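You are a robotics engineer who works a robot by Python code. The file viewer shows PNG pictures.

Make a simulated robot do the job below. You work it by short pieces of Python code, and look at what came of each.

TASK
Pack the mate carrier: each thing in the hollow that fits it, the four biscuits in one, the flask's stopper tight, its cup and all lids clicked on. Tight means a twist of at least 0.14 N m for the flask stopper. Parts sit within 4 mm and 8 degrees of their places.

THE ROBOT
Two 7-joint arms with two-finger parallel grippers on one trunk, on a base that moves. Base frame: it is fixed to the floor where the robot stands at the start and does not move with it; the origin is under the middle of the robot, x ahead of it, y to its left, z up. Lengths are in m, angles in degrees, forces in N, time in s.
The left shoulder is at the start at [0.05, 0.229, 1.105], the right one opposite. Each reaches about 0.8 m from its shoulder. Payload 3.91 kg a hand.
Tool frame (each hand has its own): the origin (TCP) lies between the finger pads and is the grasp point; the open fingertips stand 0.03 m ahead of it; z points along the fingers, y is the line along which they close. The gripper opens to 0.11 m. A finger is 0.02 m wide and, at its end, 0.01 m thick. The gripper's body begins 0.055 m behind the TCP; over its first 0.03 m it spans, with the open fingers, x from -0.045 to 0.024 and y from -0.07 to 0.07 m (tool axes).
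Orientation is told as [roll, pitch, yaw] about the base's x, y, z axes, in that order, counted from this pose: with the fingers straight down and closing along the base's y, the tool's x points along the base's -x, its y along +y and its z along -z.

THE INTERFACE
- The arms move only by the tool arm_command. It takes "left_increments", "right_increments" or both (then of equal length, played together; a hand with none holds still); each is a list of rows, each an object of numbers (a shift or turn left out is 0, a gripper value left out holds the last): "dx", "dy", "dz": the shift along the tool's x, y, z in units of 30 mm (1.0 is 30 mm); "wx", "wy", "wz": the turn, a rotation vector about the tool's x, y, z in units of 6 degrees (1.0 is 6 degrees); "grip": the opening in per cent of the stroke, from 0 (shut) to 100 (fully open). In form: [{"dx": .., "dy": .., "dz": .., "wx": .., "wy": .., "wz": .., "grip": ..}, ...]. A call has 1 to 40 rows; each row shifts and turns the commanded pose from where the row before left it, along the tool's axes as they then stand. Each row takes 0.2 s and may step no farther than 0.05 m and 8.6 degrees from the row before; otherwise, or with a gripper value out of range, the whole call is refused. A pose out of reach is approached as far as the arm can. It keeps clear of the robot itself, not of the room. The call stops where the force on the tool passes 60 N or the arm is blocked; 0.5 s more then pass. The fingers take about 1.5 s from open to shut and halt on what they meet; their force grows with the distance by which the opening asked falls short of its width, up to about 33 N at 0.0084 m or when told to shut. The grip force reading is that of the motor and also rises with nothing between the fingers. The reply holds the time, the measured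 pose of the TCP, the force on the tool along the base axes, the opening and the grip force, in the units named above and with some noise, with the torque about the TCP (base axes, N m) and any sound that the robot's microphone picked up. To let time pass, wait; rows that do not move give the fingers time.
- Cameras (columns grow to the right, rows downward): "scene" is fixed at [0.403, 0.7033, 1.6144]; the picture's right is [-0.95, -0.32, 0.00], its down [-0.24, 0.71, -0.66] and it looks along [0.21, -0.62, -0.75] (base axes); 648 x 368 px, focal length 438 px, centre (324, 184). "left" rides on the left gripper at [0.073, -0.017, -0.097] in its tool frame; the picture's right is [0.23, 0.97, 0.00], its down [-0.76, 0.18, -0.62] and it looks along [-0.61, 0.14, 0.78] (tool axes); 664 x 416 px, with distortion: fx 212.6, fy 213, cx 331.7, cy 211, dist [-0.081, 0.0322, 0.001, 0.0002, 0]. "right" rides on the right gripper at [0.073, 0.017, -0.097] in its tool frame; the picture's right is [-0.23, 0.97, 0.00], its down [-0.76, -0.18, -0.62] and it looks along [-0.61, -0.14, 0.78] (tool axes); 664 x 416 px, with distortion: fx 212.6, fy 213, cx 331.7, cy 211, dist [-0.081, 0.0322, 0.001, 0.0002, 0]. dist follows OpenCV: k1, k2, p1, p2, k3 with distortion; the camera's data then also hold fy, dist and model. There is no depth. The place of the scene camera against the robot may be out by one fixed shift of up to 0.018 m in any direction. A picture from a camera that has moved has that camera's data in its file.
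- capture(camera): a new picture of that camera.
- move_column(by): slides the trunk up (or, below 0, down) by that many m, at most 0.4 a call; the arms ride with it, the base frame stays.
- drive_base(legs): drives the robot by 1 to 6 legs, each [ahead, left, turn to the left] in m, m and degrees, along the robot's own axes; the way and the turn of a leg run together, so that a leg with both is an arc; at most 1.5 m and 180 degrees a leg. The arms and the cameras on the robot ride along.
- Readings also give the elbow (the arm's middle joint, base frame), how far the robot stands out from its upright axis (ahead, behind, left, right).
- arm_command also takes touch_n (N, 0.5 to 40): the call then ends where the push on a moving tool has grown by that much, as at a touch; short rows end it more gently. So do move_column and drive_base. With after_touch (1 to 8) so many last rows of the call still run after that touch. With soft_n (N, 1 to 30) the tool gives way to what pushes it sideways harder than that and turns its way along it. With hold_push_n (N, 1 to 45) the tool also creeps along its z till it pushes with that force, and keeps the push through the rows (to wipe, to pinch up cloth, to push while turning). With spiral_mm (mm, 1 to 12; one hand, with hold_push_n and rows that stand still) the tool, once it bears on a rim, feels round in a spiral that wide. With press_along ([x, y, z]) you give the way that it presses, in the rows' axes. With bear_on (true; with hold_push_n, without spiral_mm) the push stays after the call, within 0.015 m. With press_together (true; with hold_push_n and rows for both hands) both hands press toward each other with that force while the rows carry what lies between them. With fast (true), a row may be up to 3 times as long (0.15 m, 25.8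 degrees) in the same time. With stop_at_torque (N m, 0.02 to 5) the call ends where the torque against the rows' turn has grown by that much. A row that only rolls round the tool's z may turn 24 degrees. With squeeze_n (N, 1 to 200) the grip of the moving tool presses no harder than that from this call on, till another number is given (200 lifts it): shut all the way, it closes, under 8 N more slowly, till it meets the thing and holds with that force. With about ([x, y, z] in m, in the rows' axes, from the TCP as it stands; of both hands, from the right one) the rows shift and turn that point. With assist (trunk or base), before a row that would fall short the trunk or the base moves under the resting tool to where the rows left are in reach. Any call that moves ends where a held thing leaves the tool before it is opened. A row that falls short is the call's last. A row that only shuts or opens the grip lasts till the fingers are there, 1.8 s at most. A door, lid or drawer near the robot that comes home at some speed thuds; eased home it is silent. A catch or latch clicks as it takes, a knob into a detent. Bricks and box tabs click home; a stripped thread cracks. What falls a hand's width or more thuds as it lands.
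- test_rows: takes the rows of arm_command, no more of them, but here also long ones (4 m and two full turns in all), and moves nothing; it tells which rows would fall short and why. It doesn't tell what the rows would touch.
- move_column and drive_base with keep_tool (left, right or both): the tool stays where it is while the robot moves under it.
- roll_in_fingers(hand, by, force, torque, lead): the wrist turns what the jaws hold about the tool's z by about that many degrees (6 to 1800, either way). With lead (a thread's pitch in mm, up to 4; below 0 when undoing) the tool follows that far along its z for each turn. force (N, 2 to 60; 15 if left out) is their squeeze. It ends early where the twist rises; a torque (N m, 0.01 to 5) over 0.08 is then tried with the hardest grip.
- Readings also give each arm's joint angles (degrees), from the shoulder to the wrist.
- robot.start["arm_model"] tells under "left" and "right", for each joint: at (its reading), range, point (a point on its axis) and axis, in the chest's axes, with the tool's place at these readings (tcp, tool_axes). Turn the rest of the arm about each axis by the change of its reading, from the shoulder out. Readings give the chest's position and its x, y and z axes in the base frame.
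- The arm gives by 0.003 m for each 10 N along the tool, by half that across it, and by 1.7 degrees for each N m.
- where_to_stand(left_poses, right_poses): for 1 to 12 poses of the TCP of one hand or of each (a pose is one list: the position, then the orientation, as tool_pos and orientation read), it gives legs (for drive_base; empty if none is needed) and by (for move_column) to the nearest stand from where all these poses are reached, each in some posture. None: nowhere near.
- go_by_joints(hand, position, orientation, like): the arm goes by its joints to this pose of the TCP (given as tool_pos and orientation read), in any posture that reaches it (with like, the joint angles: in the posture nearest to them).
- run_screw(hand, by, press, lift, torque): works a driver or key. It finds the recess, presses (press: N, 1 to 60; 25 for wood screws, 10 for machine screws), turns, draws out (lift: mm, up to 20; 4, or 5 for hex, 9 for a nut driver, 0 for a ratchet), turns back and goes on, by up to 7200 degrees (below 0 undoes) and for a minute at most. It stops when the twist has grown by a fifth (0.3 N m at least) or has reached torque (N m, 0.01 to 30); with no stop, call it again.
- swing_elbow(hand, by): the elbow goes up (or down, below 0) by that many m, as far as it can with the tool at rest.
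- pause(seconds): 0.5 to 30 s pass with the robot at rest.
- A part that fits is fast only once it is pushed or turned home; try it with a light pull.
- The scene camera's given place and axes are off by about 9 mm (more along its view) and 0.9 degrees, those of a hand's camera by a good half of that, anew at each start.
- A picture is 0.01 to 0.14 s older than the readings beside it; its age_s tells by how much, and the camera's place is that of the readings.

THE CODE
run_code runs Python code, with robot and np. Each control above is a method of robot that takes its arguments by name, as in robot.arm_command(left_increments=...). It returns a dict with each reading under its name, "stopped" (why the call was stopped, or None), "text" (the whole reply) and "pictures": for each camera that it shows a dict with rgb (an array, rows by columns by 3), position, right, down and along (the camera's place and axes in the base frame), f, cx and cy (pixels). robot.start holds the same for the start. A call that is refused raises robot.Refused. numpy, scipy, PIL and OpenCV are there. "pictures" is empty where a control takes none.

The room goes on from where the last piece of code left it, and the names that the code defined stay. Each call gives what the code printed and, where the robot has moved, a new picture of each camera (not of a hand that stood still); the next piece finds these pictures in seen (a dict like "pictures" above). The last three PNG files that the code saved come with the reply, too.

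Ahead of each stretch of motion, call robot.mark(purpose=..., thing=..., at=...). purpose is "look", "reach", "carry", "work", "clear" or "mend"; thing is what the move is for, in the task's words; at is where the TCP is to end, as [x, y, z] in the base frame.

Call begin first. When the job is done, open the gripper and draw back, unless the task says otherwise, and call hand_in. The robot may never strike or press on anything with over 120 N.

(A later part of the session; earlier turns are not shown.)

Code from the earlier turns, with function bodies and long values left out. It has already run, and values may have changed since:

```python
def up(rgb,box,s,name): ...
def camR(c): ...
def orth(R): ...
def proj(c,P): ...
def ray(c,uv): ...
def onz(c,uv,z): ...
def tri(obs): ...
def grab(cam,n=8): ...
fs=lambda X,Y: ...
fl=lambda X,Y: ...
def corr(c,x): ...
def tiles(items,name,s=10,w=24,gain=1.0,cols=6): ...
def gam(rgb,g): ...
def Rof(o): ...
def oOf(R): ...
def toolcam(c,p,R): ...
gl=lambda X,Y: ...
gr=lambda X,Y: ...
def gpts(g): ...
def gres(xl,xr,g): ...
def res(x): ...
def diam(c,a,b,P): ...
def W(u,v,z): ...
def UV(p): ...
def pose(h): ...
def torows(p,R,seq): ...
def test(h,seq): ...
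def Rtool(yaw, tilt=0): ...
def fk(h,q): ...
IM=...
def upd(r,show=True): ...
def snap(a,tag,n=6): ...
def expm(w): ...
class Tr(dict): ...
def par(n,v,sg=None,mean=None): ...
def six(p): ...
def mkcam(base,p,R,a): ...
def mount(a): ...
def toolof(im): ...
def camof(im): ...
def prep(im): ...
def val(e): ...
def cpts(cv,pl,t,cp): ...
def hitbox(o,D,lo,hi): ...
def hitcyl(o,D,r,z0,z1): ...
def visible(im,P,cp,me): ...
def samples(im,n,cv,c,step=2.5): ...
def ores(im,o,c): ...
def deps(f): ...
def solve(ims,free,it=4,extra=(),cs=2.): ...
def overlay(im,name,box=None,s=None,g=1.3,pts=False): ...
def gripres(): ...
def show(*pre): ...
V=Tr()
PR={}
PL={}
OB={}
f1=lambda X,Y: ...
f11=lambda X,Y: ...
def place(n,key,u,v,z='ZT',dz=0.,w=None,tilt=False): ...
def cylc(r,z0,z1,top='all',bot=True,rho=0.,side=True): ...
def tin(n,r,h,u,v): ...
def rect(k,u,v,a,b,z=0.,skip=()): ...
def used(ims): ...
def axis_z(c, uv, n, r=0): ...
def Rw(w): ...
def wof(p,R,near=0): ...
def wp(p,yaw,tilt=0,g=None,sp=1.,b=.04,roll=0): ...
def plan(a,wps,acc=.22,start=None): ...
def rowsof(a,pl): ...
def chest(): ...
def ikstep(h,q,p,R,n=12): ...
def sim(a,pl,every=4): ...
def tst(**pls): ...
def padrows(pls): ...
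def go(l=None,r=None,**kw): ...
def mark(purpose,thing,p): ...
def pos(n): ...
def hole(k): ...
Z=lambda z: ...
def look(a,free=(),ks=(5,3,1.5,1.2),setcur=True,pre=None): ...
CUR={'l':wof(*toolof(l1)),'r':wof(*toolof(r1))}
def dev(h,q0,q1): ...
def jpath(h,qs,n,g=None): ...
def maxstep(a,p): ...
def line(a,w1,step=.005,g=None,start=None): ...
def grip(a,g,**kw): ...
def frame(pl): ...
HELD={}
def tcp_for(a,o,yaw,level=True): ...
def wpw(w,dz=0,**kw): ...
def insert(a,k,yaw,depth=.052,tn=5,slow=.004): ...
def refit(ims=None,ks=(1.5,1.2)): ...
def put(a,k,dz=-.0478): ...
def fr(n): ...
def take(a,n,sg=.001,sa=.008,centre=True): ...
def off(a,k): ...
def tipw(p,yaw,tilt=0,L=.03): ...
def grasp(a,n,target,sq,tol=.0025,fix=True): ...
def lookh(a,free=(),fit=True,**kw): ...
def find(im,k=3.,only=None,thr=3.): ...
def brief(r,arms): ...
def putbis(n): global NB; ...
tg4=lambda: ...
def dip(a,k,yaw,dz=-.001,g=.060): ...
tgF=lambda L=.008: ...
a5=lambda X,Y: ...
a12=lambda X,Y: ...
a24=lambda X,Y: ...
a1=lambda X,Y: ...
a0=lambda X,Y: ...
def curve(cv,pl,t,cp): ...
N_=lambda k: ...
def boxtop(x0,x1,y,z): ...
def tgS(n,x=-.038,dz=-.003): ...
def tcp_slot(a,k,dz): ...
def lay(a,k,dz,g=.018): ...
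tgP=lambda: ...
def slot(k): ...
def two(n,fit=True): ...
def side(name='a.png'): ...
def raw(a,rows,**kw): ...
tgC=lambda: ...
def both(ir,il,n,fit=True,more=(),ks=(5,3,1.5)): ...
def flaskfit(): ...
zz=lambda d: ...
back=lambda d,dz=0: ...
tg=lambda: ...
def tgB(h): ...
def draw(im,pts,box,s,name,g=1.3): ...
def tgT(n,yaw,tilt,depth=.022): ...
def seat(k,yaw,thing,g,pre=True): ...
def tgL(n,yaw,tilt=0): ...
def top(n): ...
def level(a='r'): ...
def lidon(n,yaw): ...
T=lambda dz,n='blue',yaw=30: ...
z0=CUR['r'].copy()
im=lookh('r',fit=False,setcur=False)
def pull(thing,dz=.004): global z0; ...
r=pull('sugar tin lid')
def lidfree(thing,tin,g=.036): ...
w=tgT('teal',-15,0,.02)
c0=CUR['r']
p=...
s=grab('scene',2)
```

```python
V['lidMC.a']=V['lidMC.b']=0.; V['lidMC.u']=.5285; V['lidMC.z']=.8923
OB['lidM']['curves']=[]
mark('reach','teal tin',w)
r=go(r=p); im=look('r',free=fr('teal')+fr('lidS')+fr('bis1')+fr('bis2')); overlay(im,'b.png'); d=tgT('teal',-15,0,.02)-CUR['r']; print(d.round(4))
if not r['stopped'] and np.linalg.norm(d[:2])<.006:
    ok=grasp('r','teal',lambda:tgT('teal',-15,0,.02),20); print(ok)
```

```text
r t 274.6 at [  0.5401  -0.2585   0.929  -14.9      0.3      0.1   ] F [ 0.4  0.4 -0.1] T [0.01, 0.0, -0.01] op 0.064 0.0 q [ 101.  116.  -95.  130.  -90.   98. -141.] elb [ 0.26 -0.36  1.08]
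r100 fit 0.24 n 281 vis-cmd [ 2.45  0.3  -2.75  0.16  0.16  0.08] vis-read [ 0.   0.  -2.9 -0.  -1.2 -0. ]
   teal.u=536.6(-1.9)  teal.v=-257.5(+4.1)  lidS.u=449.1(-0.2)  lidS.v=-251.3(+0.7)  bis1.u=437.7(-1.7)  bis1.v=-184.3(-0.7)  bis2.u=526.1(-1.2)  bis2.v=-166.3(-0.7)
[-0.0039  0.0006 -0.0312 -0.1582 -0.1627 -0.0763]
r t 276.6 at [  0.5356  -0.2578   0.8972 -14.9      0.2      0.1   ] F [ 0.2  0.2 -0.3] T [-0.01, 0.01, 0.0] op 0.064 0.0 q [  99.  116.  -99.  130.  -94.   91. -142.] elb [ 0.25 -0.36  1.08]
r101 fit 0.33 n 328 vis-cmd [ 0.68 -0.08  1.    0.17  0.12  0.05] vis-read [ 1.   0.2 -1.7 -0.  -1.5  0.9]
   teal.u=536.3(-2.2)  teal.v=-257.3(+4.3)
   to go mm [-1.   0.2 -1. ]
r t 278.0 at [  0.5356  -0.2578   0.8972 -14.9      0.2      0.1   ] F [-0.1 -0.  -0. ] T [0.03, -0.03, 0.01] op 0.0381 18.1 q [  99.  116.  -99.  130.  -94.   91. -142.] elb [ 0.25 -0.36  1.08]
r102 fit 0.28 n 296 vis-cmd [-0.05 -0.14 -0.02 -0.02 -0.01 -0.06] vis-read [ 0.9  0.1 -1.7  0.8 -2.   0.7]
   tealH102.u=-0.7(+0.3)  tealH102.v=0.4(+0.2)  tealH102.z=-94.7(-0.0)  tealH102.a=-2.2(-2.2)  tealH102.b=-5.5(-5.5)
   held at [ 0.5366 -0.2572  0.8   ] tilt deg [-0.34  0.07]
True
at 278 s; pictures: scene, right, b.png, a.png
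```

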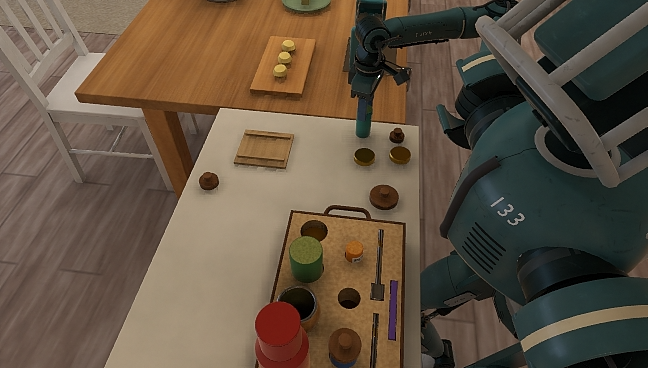

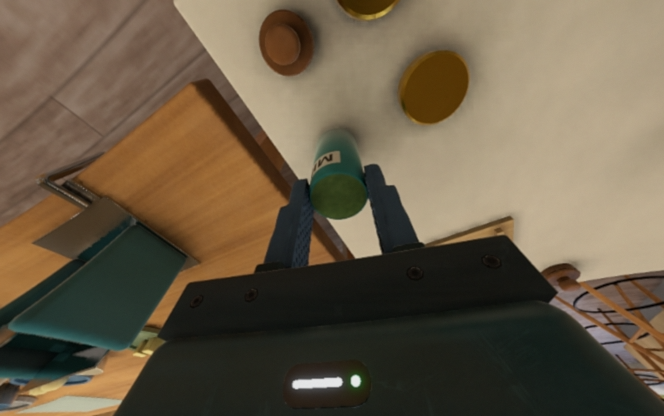

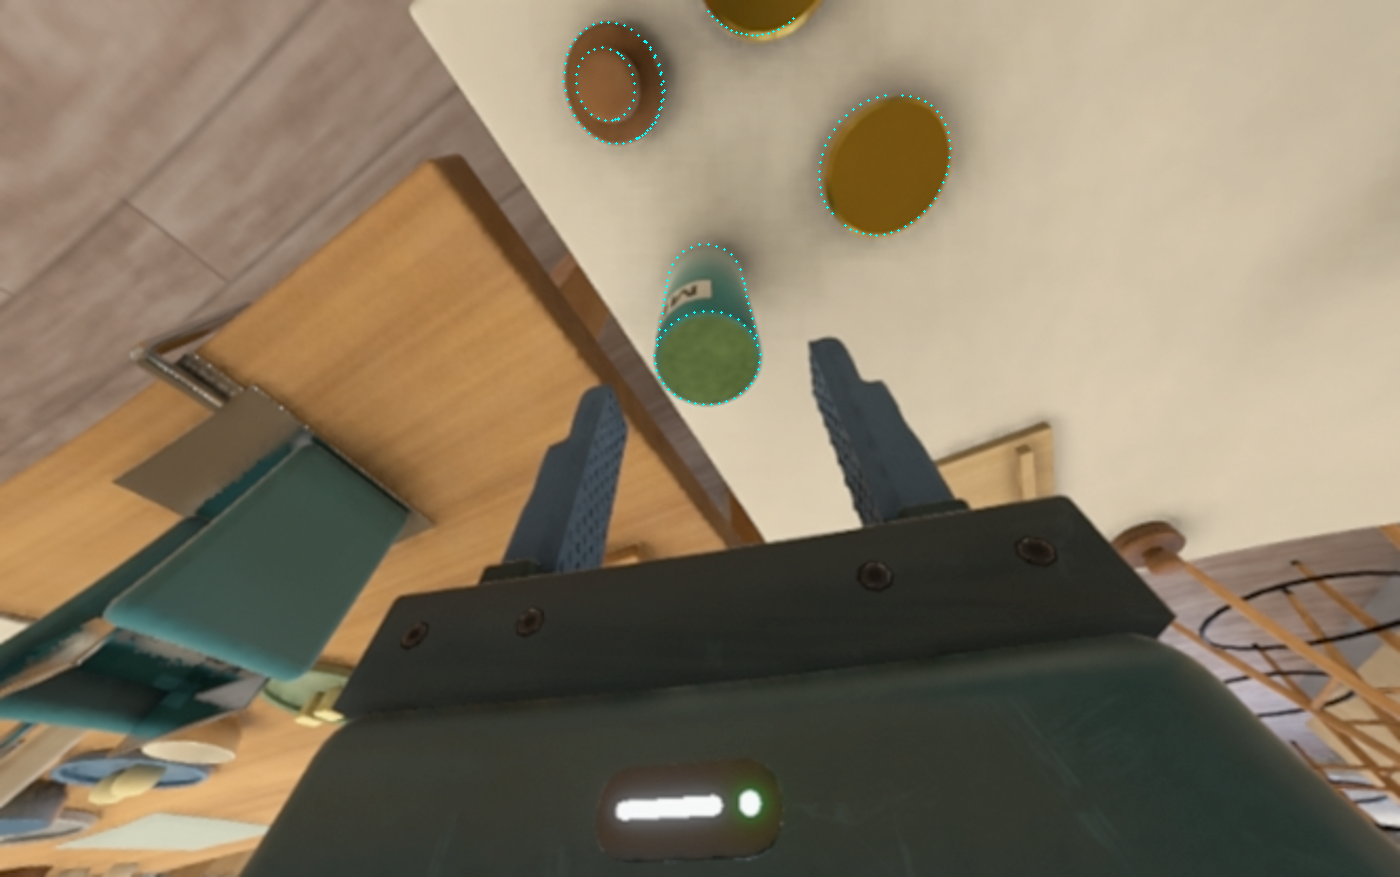

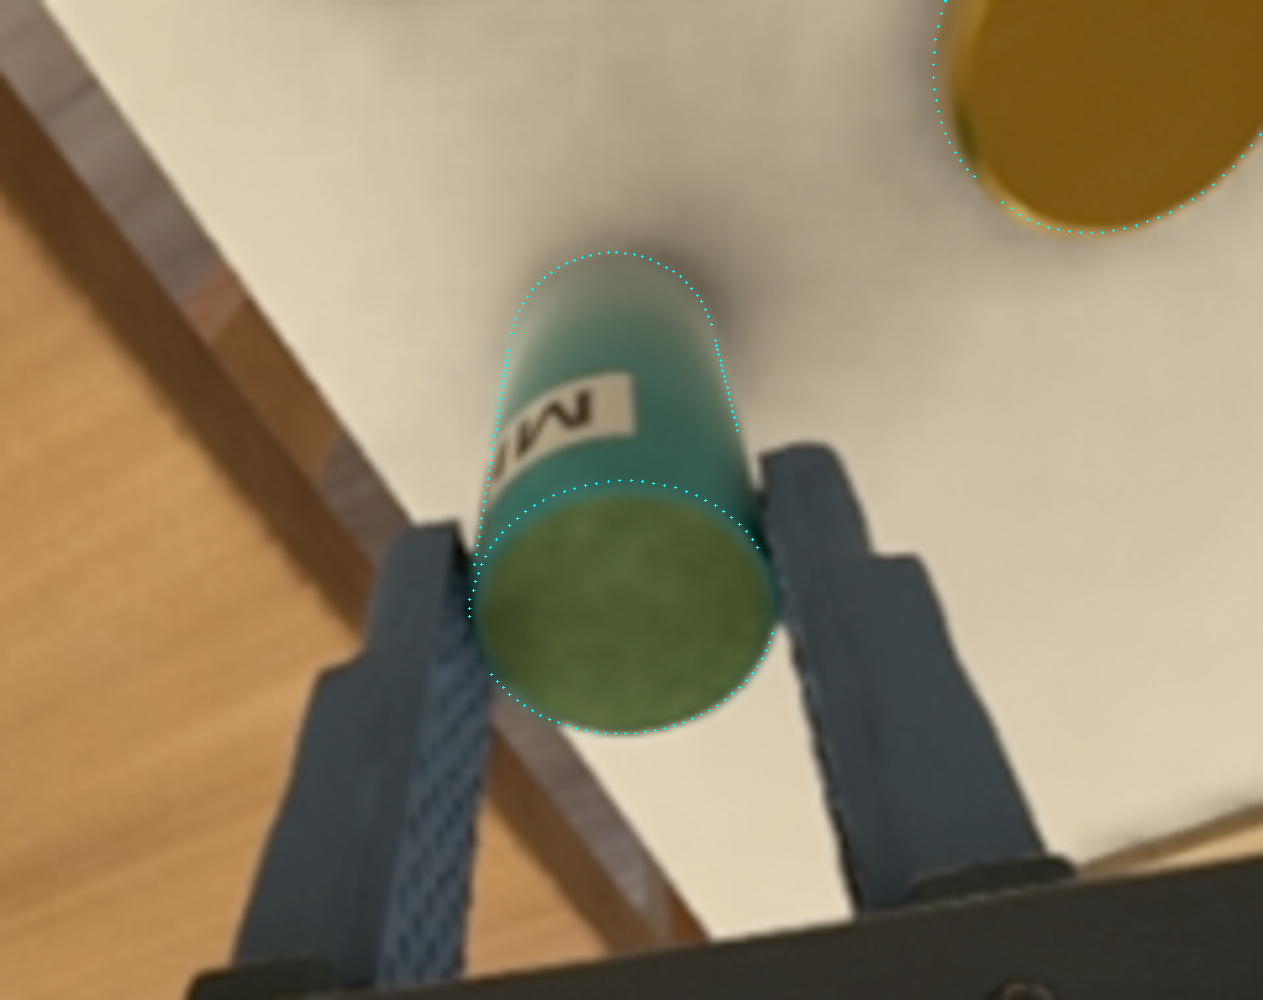

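```python
print(OB['teal']); print(PR['teal.r'],PR['teal.ri'],PR['teal.h'])
V['teal.r']=.019; PR['teal.r']=(.019,.00005); V['teal.ri']=.0176; PR['teal.ri']=(.0176,.0002)
ims=[i for i in IM if i['tag'] in ('r84','r85','r86','r100','r101')]
fre=['teal.h','teal.ri']+fr('lidS')+fr('bis1')+fr('bis2')+['teal.u','teal.v']+[i['tag']+'.d%d'%k for i in ims for k in range(6)]
print([f for f in fre if f not in V])
for k in (2,1.5,1.2):
    for i in ims: find(i,k); i['obs']=[o for o in i['obs'] if 'im' not in i['pl'][o[0]]]
    print(solve(ims,fre))
show('teal.','lidS.','bis1.','bis2.','r100.','r101.')
overlay(ims[-1],'a.png',(220,80,460,270))
```

```text
{'curves': [('c', 'teal.r', 'teal.h', 'far', 0.0), ('c', 'teal.r', 0.0, 'near', 0.0), ('s', 'teal.r', 0.0, 'teal.r', 'teal.h', 1), ('s', 'teal.r', 0.0, 'teal.r', 'teal.h', -1), ('c', 'teal.ri', 'teal.h', 'near', 0.0)], 'solid': [('c', 'teal.r', 0.0, 'teal.h')]}
(0.019, 0.005) (0.017827326946837266, 0.0007) (0.083, 0.01)
[]
0.23929653586381014
0.23465687029932375
0.21778747863699166
teal.r=19.0(0.0)  teal.h=82.1(0.1)  teal.u=537.9(0.0)  teal.v=-258.5(0.1)  teal.ri=17.8(0.1)
lidS.r=18.7(0.1)  lidS.u=449.6(0.1)  lidS.v=-252.4(0.1)
bis1.u=438.2(0.1)  bis1.v=-185.0(0.1)
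bis2.u=526.6(0.1)  bis2.v=-166.5(0.1)
r100.d0=0.9(0.1)  r100.d1=-0.7(0.1)  r100.d2=-1.9(0.2)  r100.d3=0.5(1.0)  r100.d4=0.7(1.1)  r100.d5=2.5(0.9)
r101.d0=2.0(0.1)  r101.d1=-0.6(0.1)  r101.d2=-1.0(0.1)  r101.d3=0.8(0.9)  r101.d4=1.9(1.1)  r101.d5=3.7(0.8)
at 278 s; pictures: a.png
```

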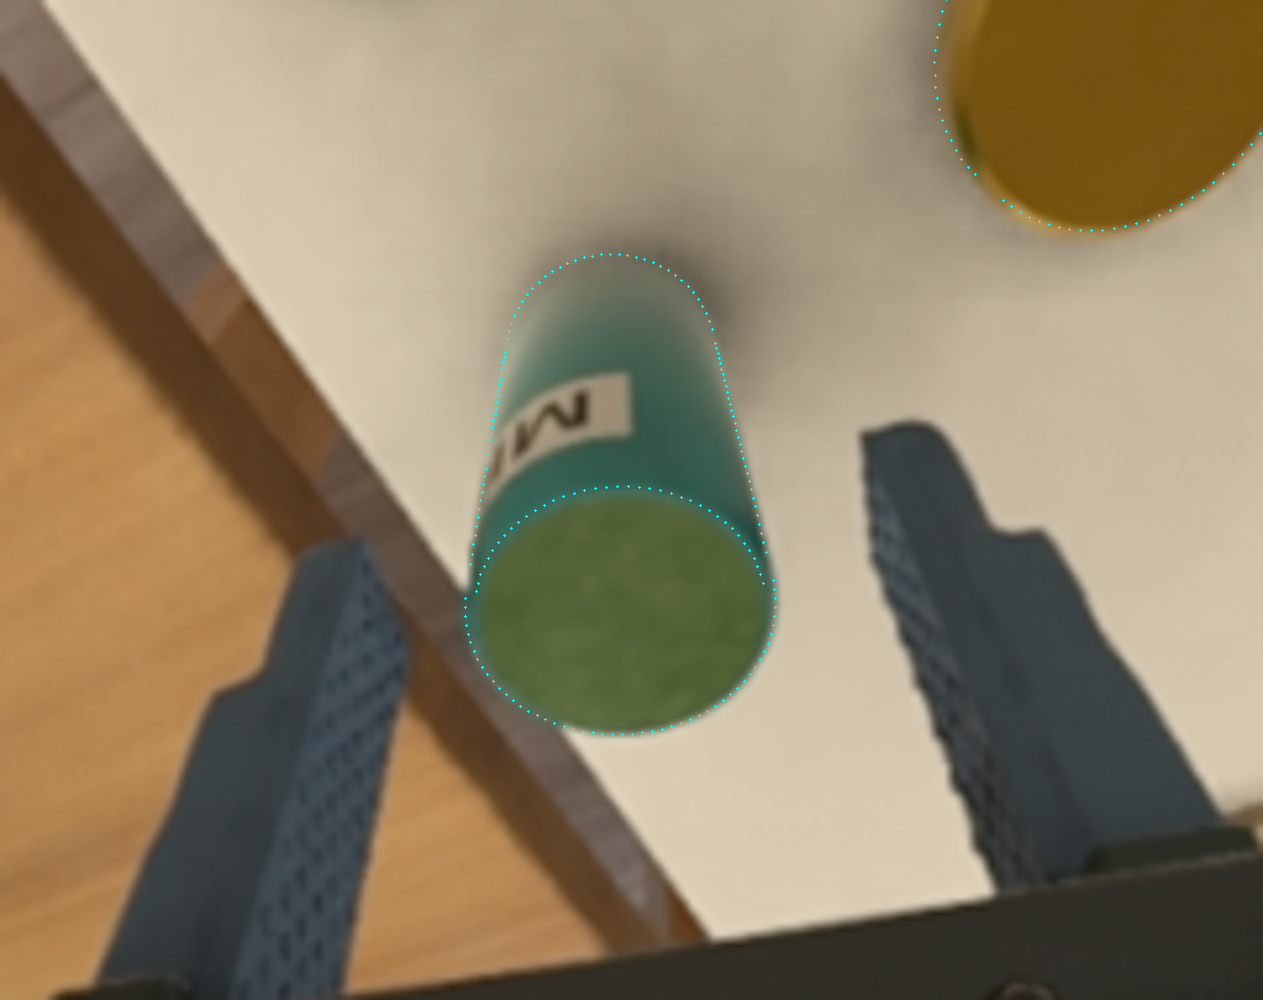

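```python
V['tealH102.z']=-.0957; PR['tealH102.z']=(-.0957,.0005); CUR['r']=CUR['r']+[.001,-.0008,.001,0,0,0]
V['tealH102.b']=V['tealH102.a']=0.
w=tcp_for('r',hole('h6')+Z(.009),25); c0=CUR['r']
p=plan('r',[wpw(c0,.08,b=.04),wp([.57,-.06,1.0],5),wp([.535,.17,1.012],22,b=.02),wpw(w,.045,b=.022,sp=.6),wpw(w,sp=.35)])
sim('r',p,2); tst(r=p); mark('carry','teal tin',tcp_for('r',hole('h6')+Z(-.048),25))
r=go(r=p); im=lookh('r'); d=off('r','h6'); overlay(im,'a.png',(180,40,500,280))
```

```text
r 1 [  0.538  -0.258   0.917 -14.845   0.107  -0.005] q [ 100.  116.  -96.  130.  -91.   95. -142.] elbow [ 0.26 -0.36  1.08] err 0.000
r 3 [  0.541  -0.244   0.971 -13.384   0.099  -0.004] q [ 103.  112.  -87.  130.  -84.  105. -138.] elbow [ 0.28 -0.36  1.08] err 0.000
r 5 [ 0.554 -0.163  0.987 -5.27   0.055 -0.002] q [ 104.   99.  -85.  136.  -78.  105. -126.] elbow [ 0.35 -0.37  1.1 ] err 0.000
r 7 [ 0.566 -0.079  0.998  3.062  0.012 -0.001] q [ 105.   81.  -85.  138.  -74.  101. -115.] elbow [ 0.44 -0.34  1.12] err 0.000
r 9 [0.56  0.006 1.003 9.896 0.    0.   ] q [ 105.   61.  -84.  137.  -71.   97. -103.] elbow [ 0.52 -0.29  1.15] err 0.000
r 11 [ 0.547  0.091  1.008 16.128  0.     0.   ] q [106.  42. -84. 132. -71.  94. -95.] elbow [ 0.59 -0.21  1.17] err 0.000
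r 13 [ 0.537  0.159  1.011 21.175  0.002  0.001] q [106.  27. -85. 124. -71.  92. -93.] elbow [ 0.61 -0.13  1.18] err 0.000
r 15 [ 0.532  0.211  1.009 23.736  0.069  0.03 ] q [106.  17. -85. 117. -72.  91. -93.] elbow [ 0.62 -0.08  1.19] err 0.000
r 17 [ 0.531  0.239  0.993 24.961  0.118  0.051] q [104.  11. -87. 113. -75.  90. -93.] elbow [ 0.62 -0.05  1.18] err 0.000
r 19 [ 0.531  0.24   0.967 25.     0.119  0.052] q [102.  11. -90. 114. -78.  87. -93.] elbow [ 0.63 -0.04  1.17] err 0.000
r 20 [ 0.531  0.24   0.962 25.     0.119  0.052] q [102.  11. -91. 114. -79.  87. -93.] elbow [ 0.63 -0.04  1.16] err 0.000
test: [21] every row is in reach
r t 282.7 at [ 0.5284  0.2414  0.9622 24.8     0.2     0.3   ] F [-0.   0.9 -0.6] T [0.01, 0.0, 0.0] op 0.0381 18.1 q [100.  10. -89. 114. -80.  89. -92.] elb [ 0.63 -0.04  1.16]
r103 fit 0.14 n 1179 vis-cmd [-1.28  0.8   0.24 -0.2   0.05  0.36] vis-read [ 0.5 -0.1  0.  -0.6  0.5 -1.3]
   tealH102.u=-0.3(+0.7)  tealH102.v=0.4(+0.2)  tealH102.z=-95.1(+0.6)  tealH102.a=-0.1(-0.1)  tealH102.b=10.1(+10.1)
   held at [0.5291 0.2405 0.8671] tilt deg [0.33 0.72]
   off mm [-0.82  0.44  9.89]
at 283 s; pictures: scene, right, a.png
```

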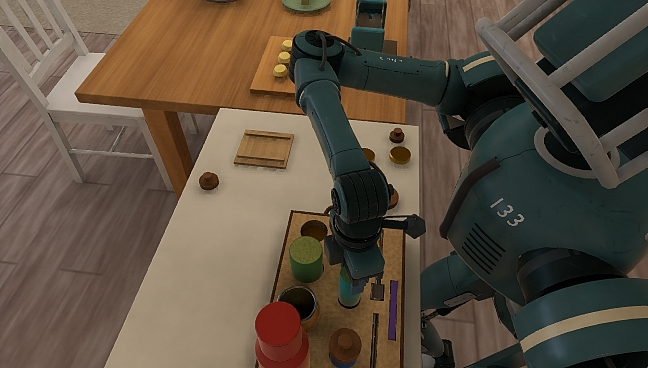

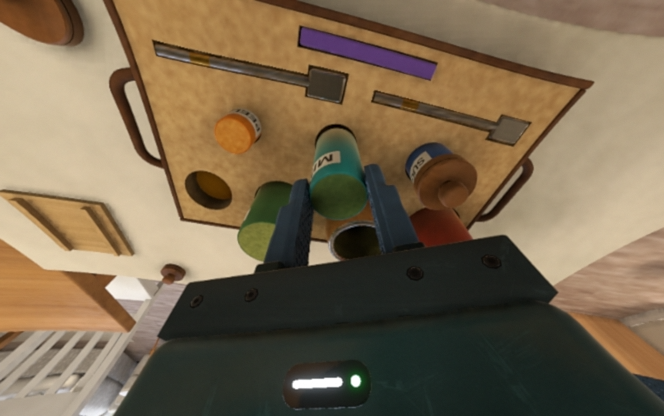

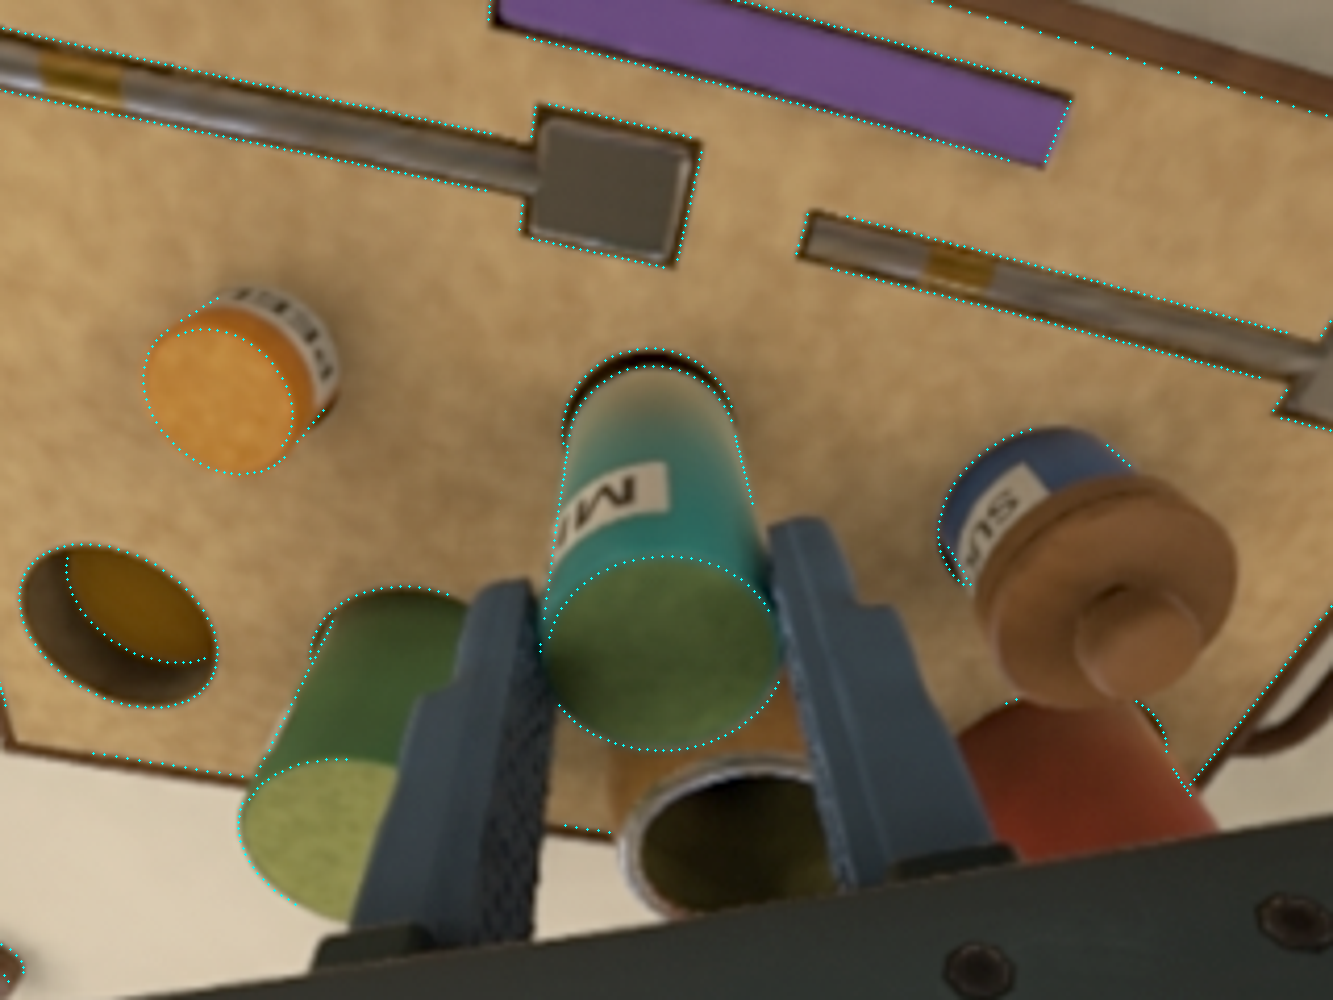

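```python
V['tealH102.b']=.003
print(seat('h6',25,'teal tin',.052,pre=False))
```

```text
r t 286.8 at [ 0.5305  0.2404  0.9059 25.3     0.1    -0.    ] F [-0.1  0.1  1. ] T [-0.06, -0.03, -0.05] op 0.0381 18.9 q [ 95.  11. -96. 115. -87.  83. -92.] elb [ 0.63 -0.04  1.13]
  stopped: stopped in row 18 (right hand): the force on the tool changed by as much as was asked; the commanded pose now lies on the row's line, as far along as the tool got {}
depth by reading 0.04634621858631016
r104 fit 0.11 n 1092 vis-cmd [-0.31 -0.6  -0.74  0.01 -0.21 -0.08] vis-read [ 0.1  0.3 -0.2  1.6 -2.4 -0.1]
   held at [0.53   0.2403 0.8101] tilt deg [-0.02 -0.1 ]
   off mm [  0.06   0.18 -47.09]
r t 287.4 at [ 0.5305  0.2404  0.9058 25.3     0.1    -0.    ] F [0.2 0.3 0.3] T [0.02, -0.01, 0.0] op 0.0518 0.0 q [ 95.  11. -96. 115. -87.  83. -92.] elb [ 0.63 -0.04  1.13]
r105 fit 0.12 n 1157 vis-cmd [ 0.01 -0.07 -0.04 -0.01  0.01 -0.  ] vis-read [ 0.1  0.3 -0.1  1.7 -2.4 -0.2]
   tealC.u=530.5(+0.6)  tealC.v=240.5(+0.4)  tealC.dz=-47.8(-0.0)
True
at 287 s; pictures: scene, right, a.png
```

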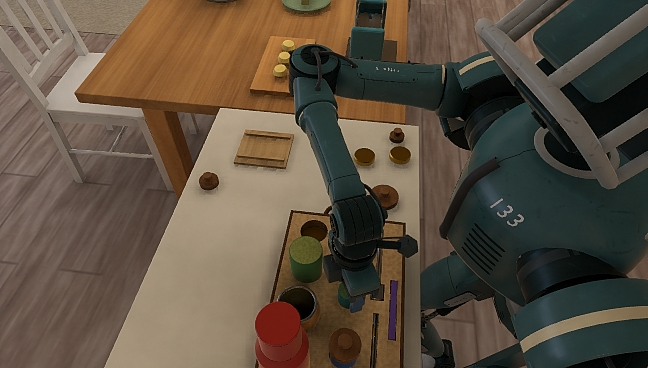

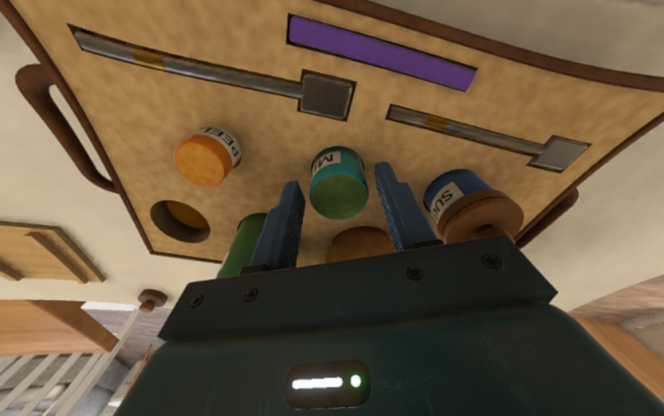

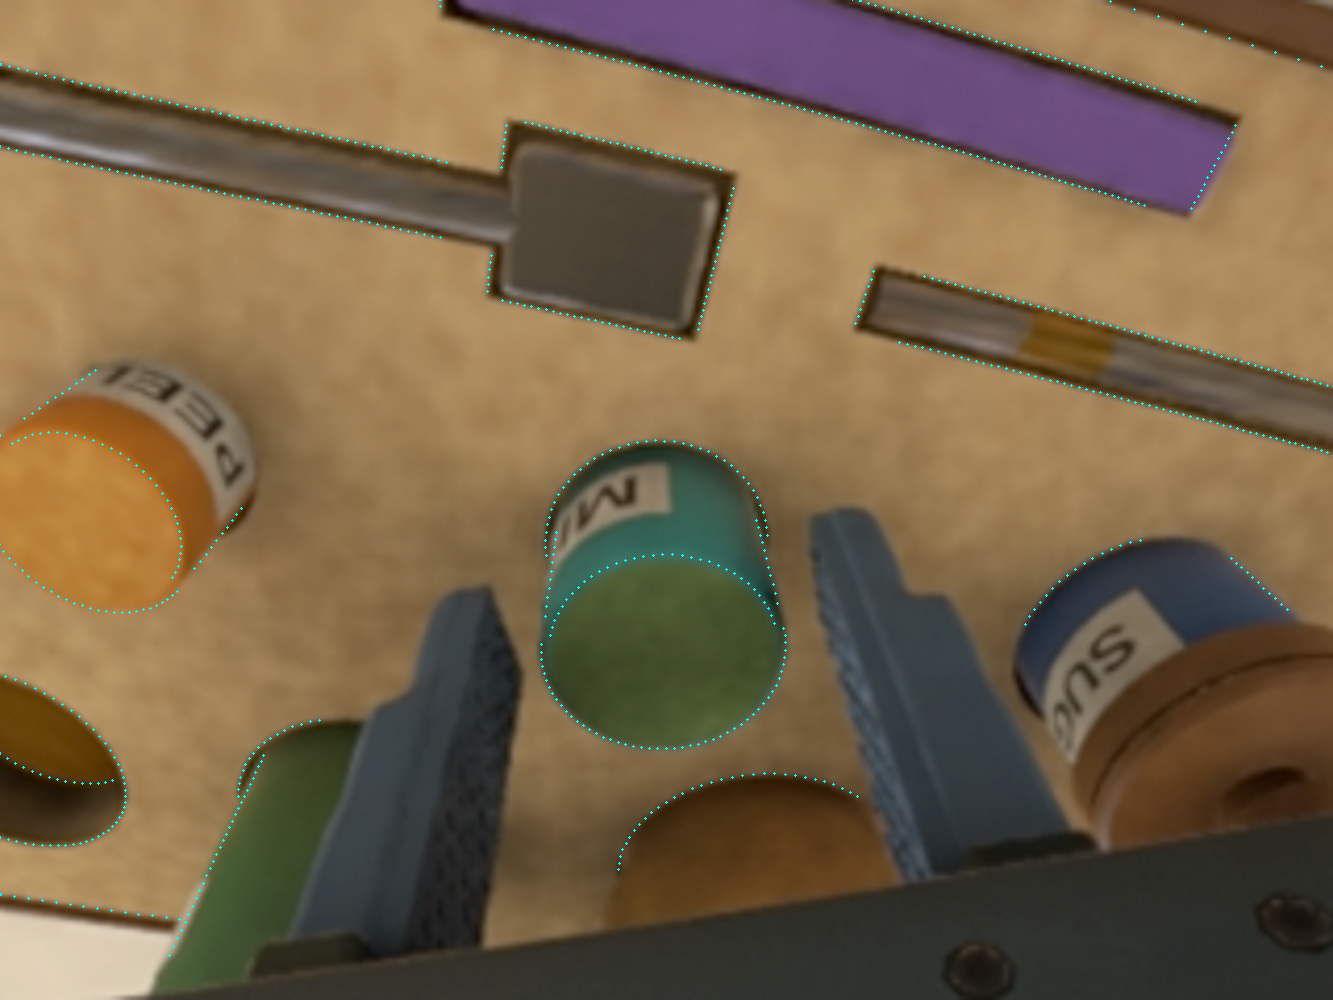

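```python
w=tgL('lidT',-3,0); c0=CUR['r']; print(w)
p=plan('r',[wpw(c0,.085,b=.03),wp([.70,.10,.98],12,0),wpw(w,.065,b=.03,g=.044),wpw(w,.027,sp=.4)])
print(len(p)); sim('r',p,2); okp=tst(r=p); print(okp)
```

```text
[ 0.8851 -0.0374  0.844  -3.      0.      0.    ]
19
r 1 [ 0.53   0.24   0.926 25.301 -0.1   -0.081] q [ 97.  11. -93. 115. -84.  85. -92.] elbow [ 0.63 -0.04  1.14] err 0.000
r 3 [ 0.536  0.235  0.982 24.871 -0.097 -0.078] q [102.  12. -87. 114. -77.  90. -94.] elbow [ 0.63 -0.05  1.17] err 0.000
r 5 [ 0.599  0.183  0.986 19.934 -0.06  -0.048] q [ 102.   24.  -88.  112.  -78.   92. -102.] elbow [ 0.62 -0.12  1.16] err 0.000
r 7 [ 0.664  0.13   0.982 14.817 -0.021 -0.017] q [ 100.   34.  -90.  107.  -80.   93. -111.] elbow [ 0.61 -0.17  1.15] err 0.000
r 9 [ 0.73   0.078  0.969  9.605 -0.    -0.   ] q [  99.   39.  -91.   97.  -83.   93. -121.] elbow [ 0.6  -0.19  1.14] err 0.000
r 11 [0.795 0.03  0.944 4.342 0.    0.   ] q [  96.   40.  -93.   84.  -86.   91. -131.] elbow [ 0.6  -0.2   1.13] err 0.000
r 13 [ 0.849 -0.01   0.923 -0.048  0.     0.   ] q [  93.   38.  -94.   68.  -87.   89. -140.] elbow [ 0.6  -0.19  1.12] err 0.000
r 15 [ 0.88  -0.034  0.902 -2.603  0.     0.   ] q [  91.   35.  -94.   56.  -87.   87. -147.] elbow [ 0.61 -0.17  1.11] err 0.000
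r 17 [ 0.885 -0.037  0.876 -3.     0.     0.   ] q [  88.   34.  -95.   53.  -88.   85. -148.] elbow [ 0.61 -0.16  1.09] err 0.000
r 18 [ 0.885 -0.037  0.871 -3.     0.     0.   ] q [  88.   34.  -95.   53.  -88.   84. -148.] elbow [ 0.61 -0.16  1.09] err 0.000
test: [19] every row is in reach
True
at 287 s; pictures: scene
```

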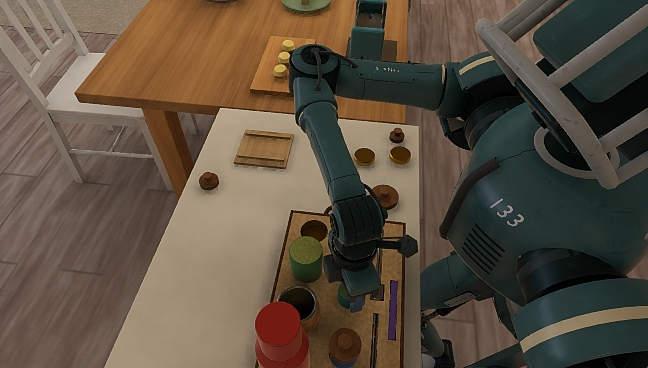

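```python
par('knob.h0',.019,.001)
for n in ('lidT','lidS','lidL'):
    OB[n]['curves']=[c for c in OB[n]['curves'] if not (c[0]=='s' and c[1]=='knob.r')]+[('s','knob.r','knob.h0','knob.r','knob.h',s_) for s_ in (1,-1)]
mark('reach','teal tin lid',w)
r=go(r=p); im=look('r',free=fr('lidT')); overlay(im,'b.png',(220,80,460,270)); d=tgL('lidT',-3)-CUR['r']; print(d.round(4))
if not r['stopped'] and np.linalg.norm(d[:2])<.006:
    ok=grasp('r','lidT',lambda:tgL('lidT',-3)+np.r_[0,0,.001,0,0,0],30); print(ok)
```

```text
r t 291.7 at [ 0.8825 -0.0379  0.8721 -3.1     0.1    -0.4   ] F [ 1.1 -0.6 -0.4] T [0.01, 0.0, 0.01] op 0.0445 0.1 q [  87.   34.  -93.   54.  -89.   85. -148.] elb [ 0.61 -0.17  1.09]
r106 fit 0.10 n 247 vis-cmd [-4.93 -0.15 -0.08 -0.09  0.1  -0.31] vis-read [-2.5  0.   0.2 -0.   0.1 -1.4]
   lidT.u=881.7(-1.1)  lidT.v=-37.5(-6.5)
[ 0.0015  0.     -0.0269  0.0909 -0.1044  0.3142]
r t 293.6 at [ 0.8851 -0.0375  0.8451 -3.1     0.      0.3   ] F [ 0.2  0.7 -0.8] T [0.04, 0.03, 0.01] op 0.0445 0.1 q [  85.   33.  -94.   52.  -90.   82. -148.] elb [ 0.61 -0.16  1.08]
r107 fit 0.17 n 140 vis-cmd [ 3.42 -1.27 -1.44 -0.05 -0.    0.31] vis-read [-0.1 -1.1 -0.9 -0.9  0.6 -0.1]
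   lidT.u=880.9(-1.9)  lidT.v=-37.2(-6.1)
   to go mm [-4.3  1.6  1.4]
NOT GRIPPED
False
at 294 s; pictures: scene, right, b.png, a.png
```

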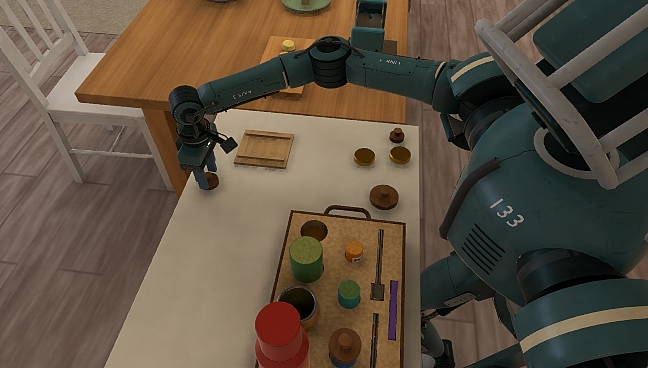

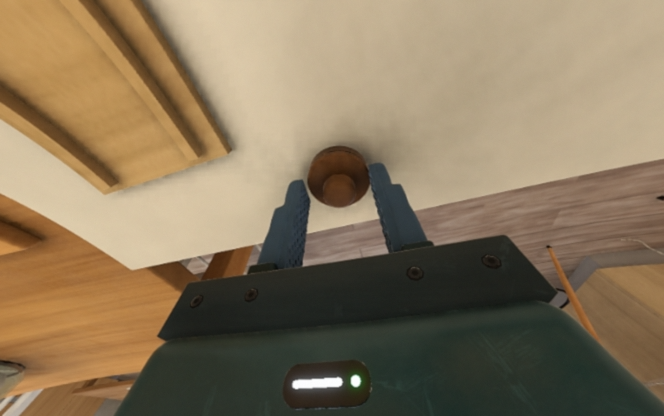

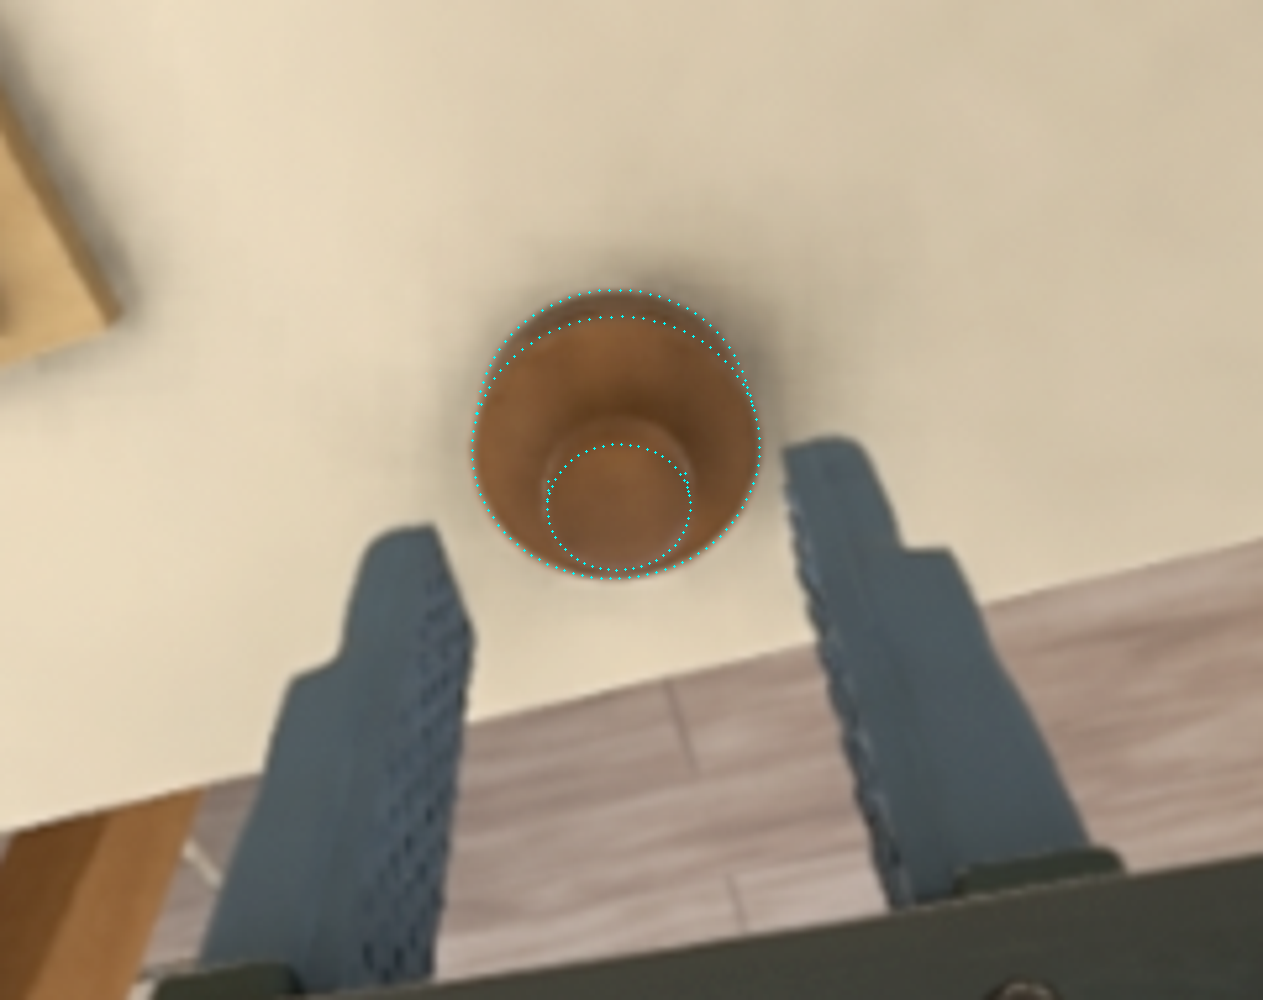

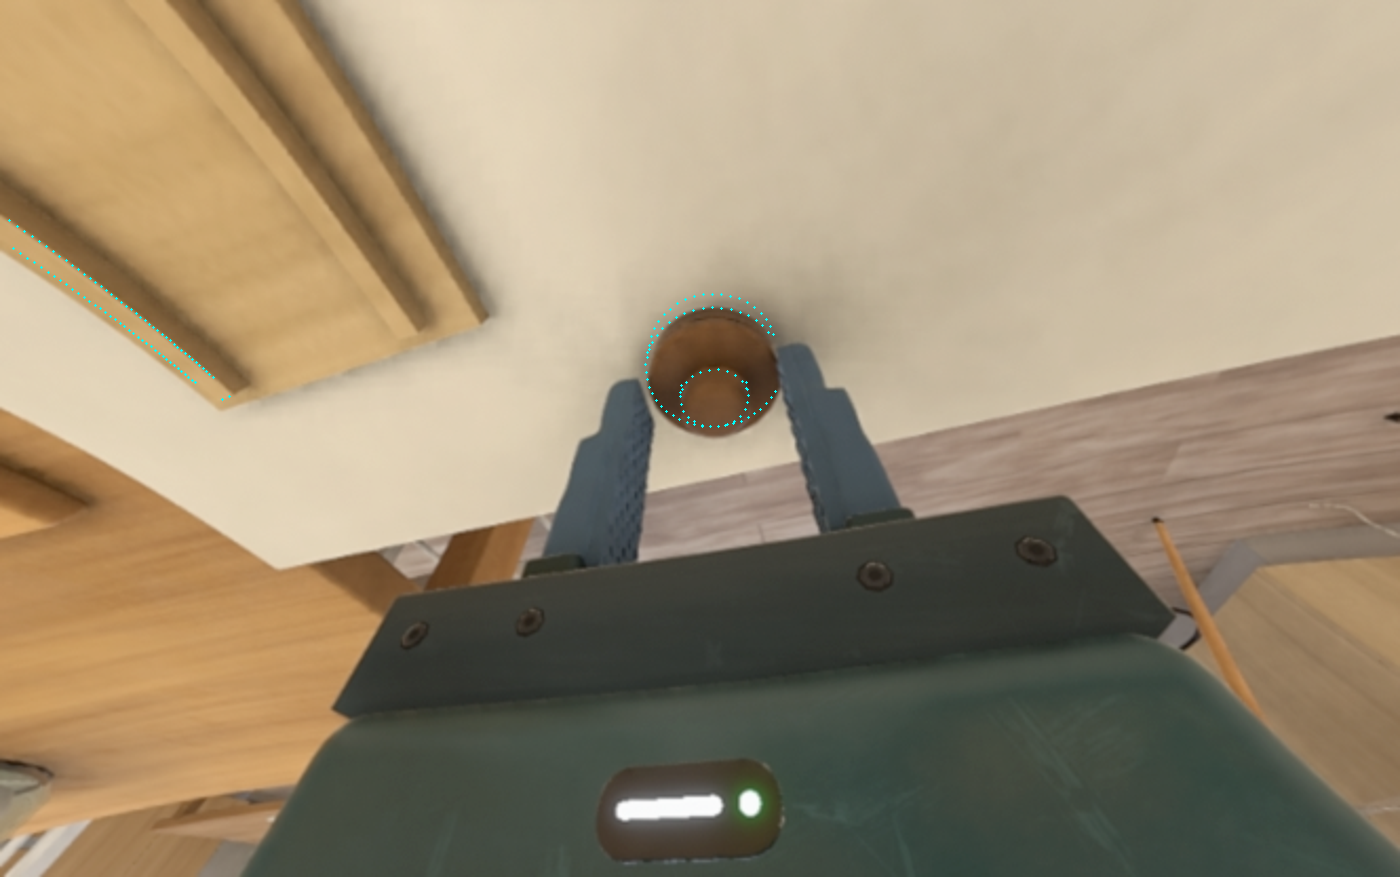

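```python
IM[-1]['bad']=True; IM[-2]['bad']=True
print([n for n in PL])
for n in list(PL):
    if 'rail' in n: OB[n]['curves']=[]
V['lidT.u']=.8851; PR['lidT.u']=(.885,.005); PR['lidT.v']=(-.0374,.005)
im=look('r',free=fr('lidT')); overlay(im,'b.png',(220,80,460,270)); d=tgL('lidT',-3)-CUR['r']; print(d.round(4))
if np.linalg.norm(d[:3])<.0025:
    grip('r',0,squeeze_n=30); take('r','lidT'); level(); im=lookh('r'); overlay(im,'a.png',(220,80,460,270))
```

```text
['bis1', 'bis2', 'lidS', 'lidL', 'lidT', 'car', 'orange', 'gourd', 'bis3', 'bis4', 'rl', 'st1', 'flask', 'st2', 'br', 'blue', 'green', 'lidM', 'teal']
r108 fit 0.12 n 190 vis-cmd [-0.08  0.59  0.38 -0.   -0.01  0.01] vis-read [-0.2 -0.5 -0.5 -1.1  0.4 -0.1]
   lidT.u=885.2(+0.2)  lidT.v=-37.6(-0.2)
[ 0.0001  0.0006  0.0001  0.0549  0.0101 -0.3241]
r t 294.3 at [ 0.8851 -0.0375  0.845  -3.1     0.      0.3   ] F [-0.2  0.1  0.3] T [0.03, 0.01, -0.01] op 0.0203 32.9 q [  85.   33.  -94.   52.  -90.   82. -148.] elb [ 0.61 -0.16  1.08]
r109 fit 0.10 n 150 vis-cmd [-0.5   3.12  2.5  -0.03 -0.07 -0.15] vis-read [-0.7  2.5  2.1  1.5 -1.  -0.4]
   lidTH109.u=0.1(+0.0)  lidTH109.v=-0.1(+0.1)  lidTH109.z=-43.8(+0.1)  lidTH109.a=0.4(+0.4)  lidTH109.b=-1.5(-1.5)
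   held at [ 0.8847 -0.0351  0.8026] tilt deg [-0.17 -0.17]
at 294 s; pictures: scene, right, b.png, a.png
```

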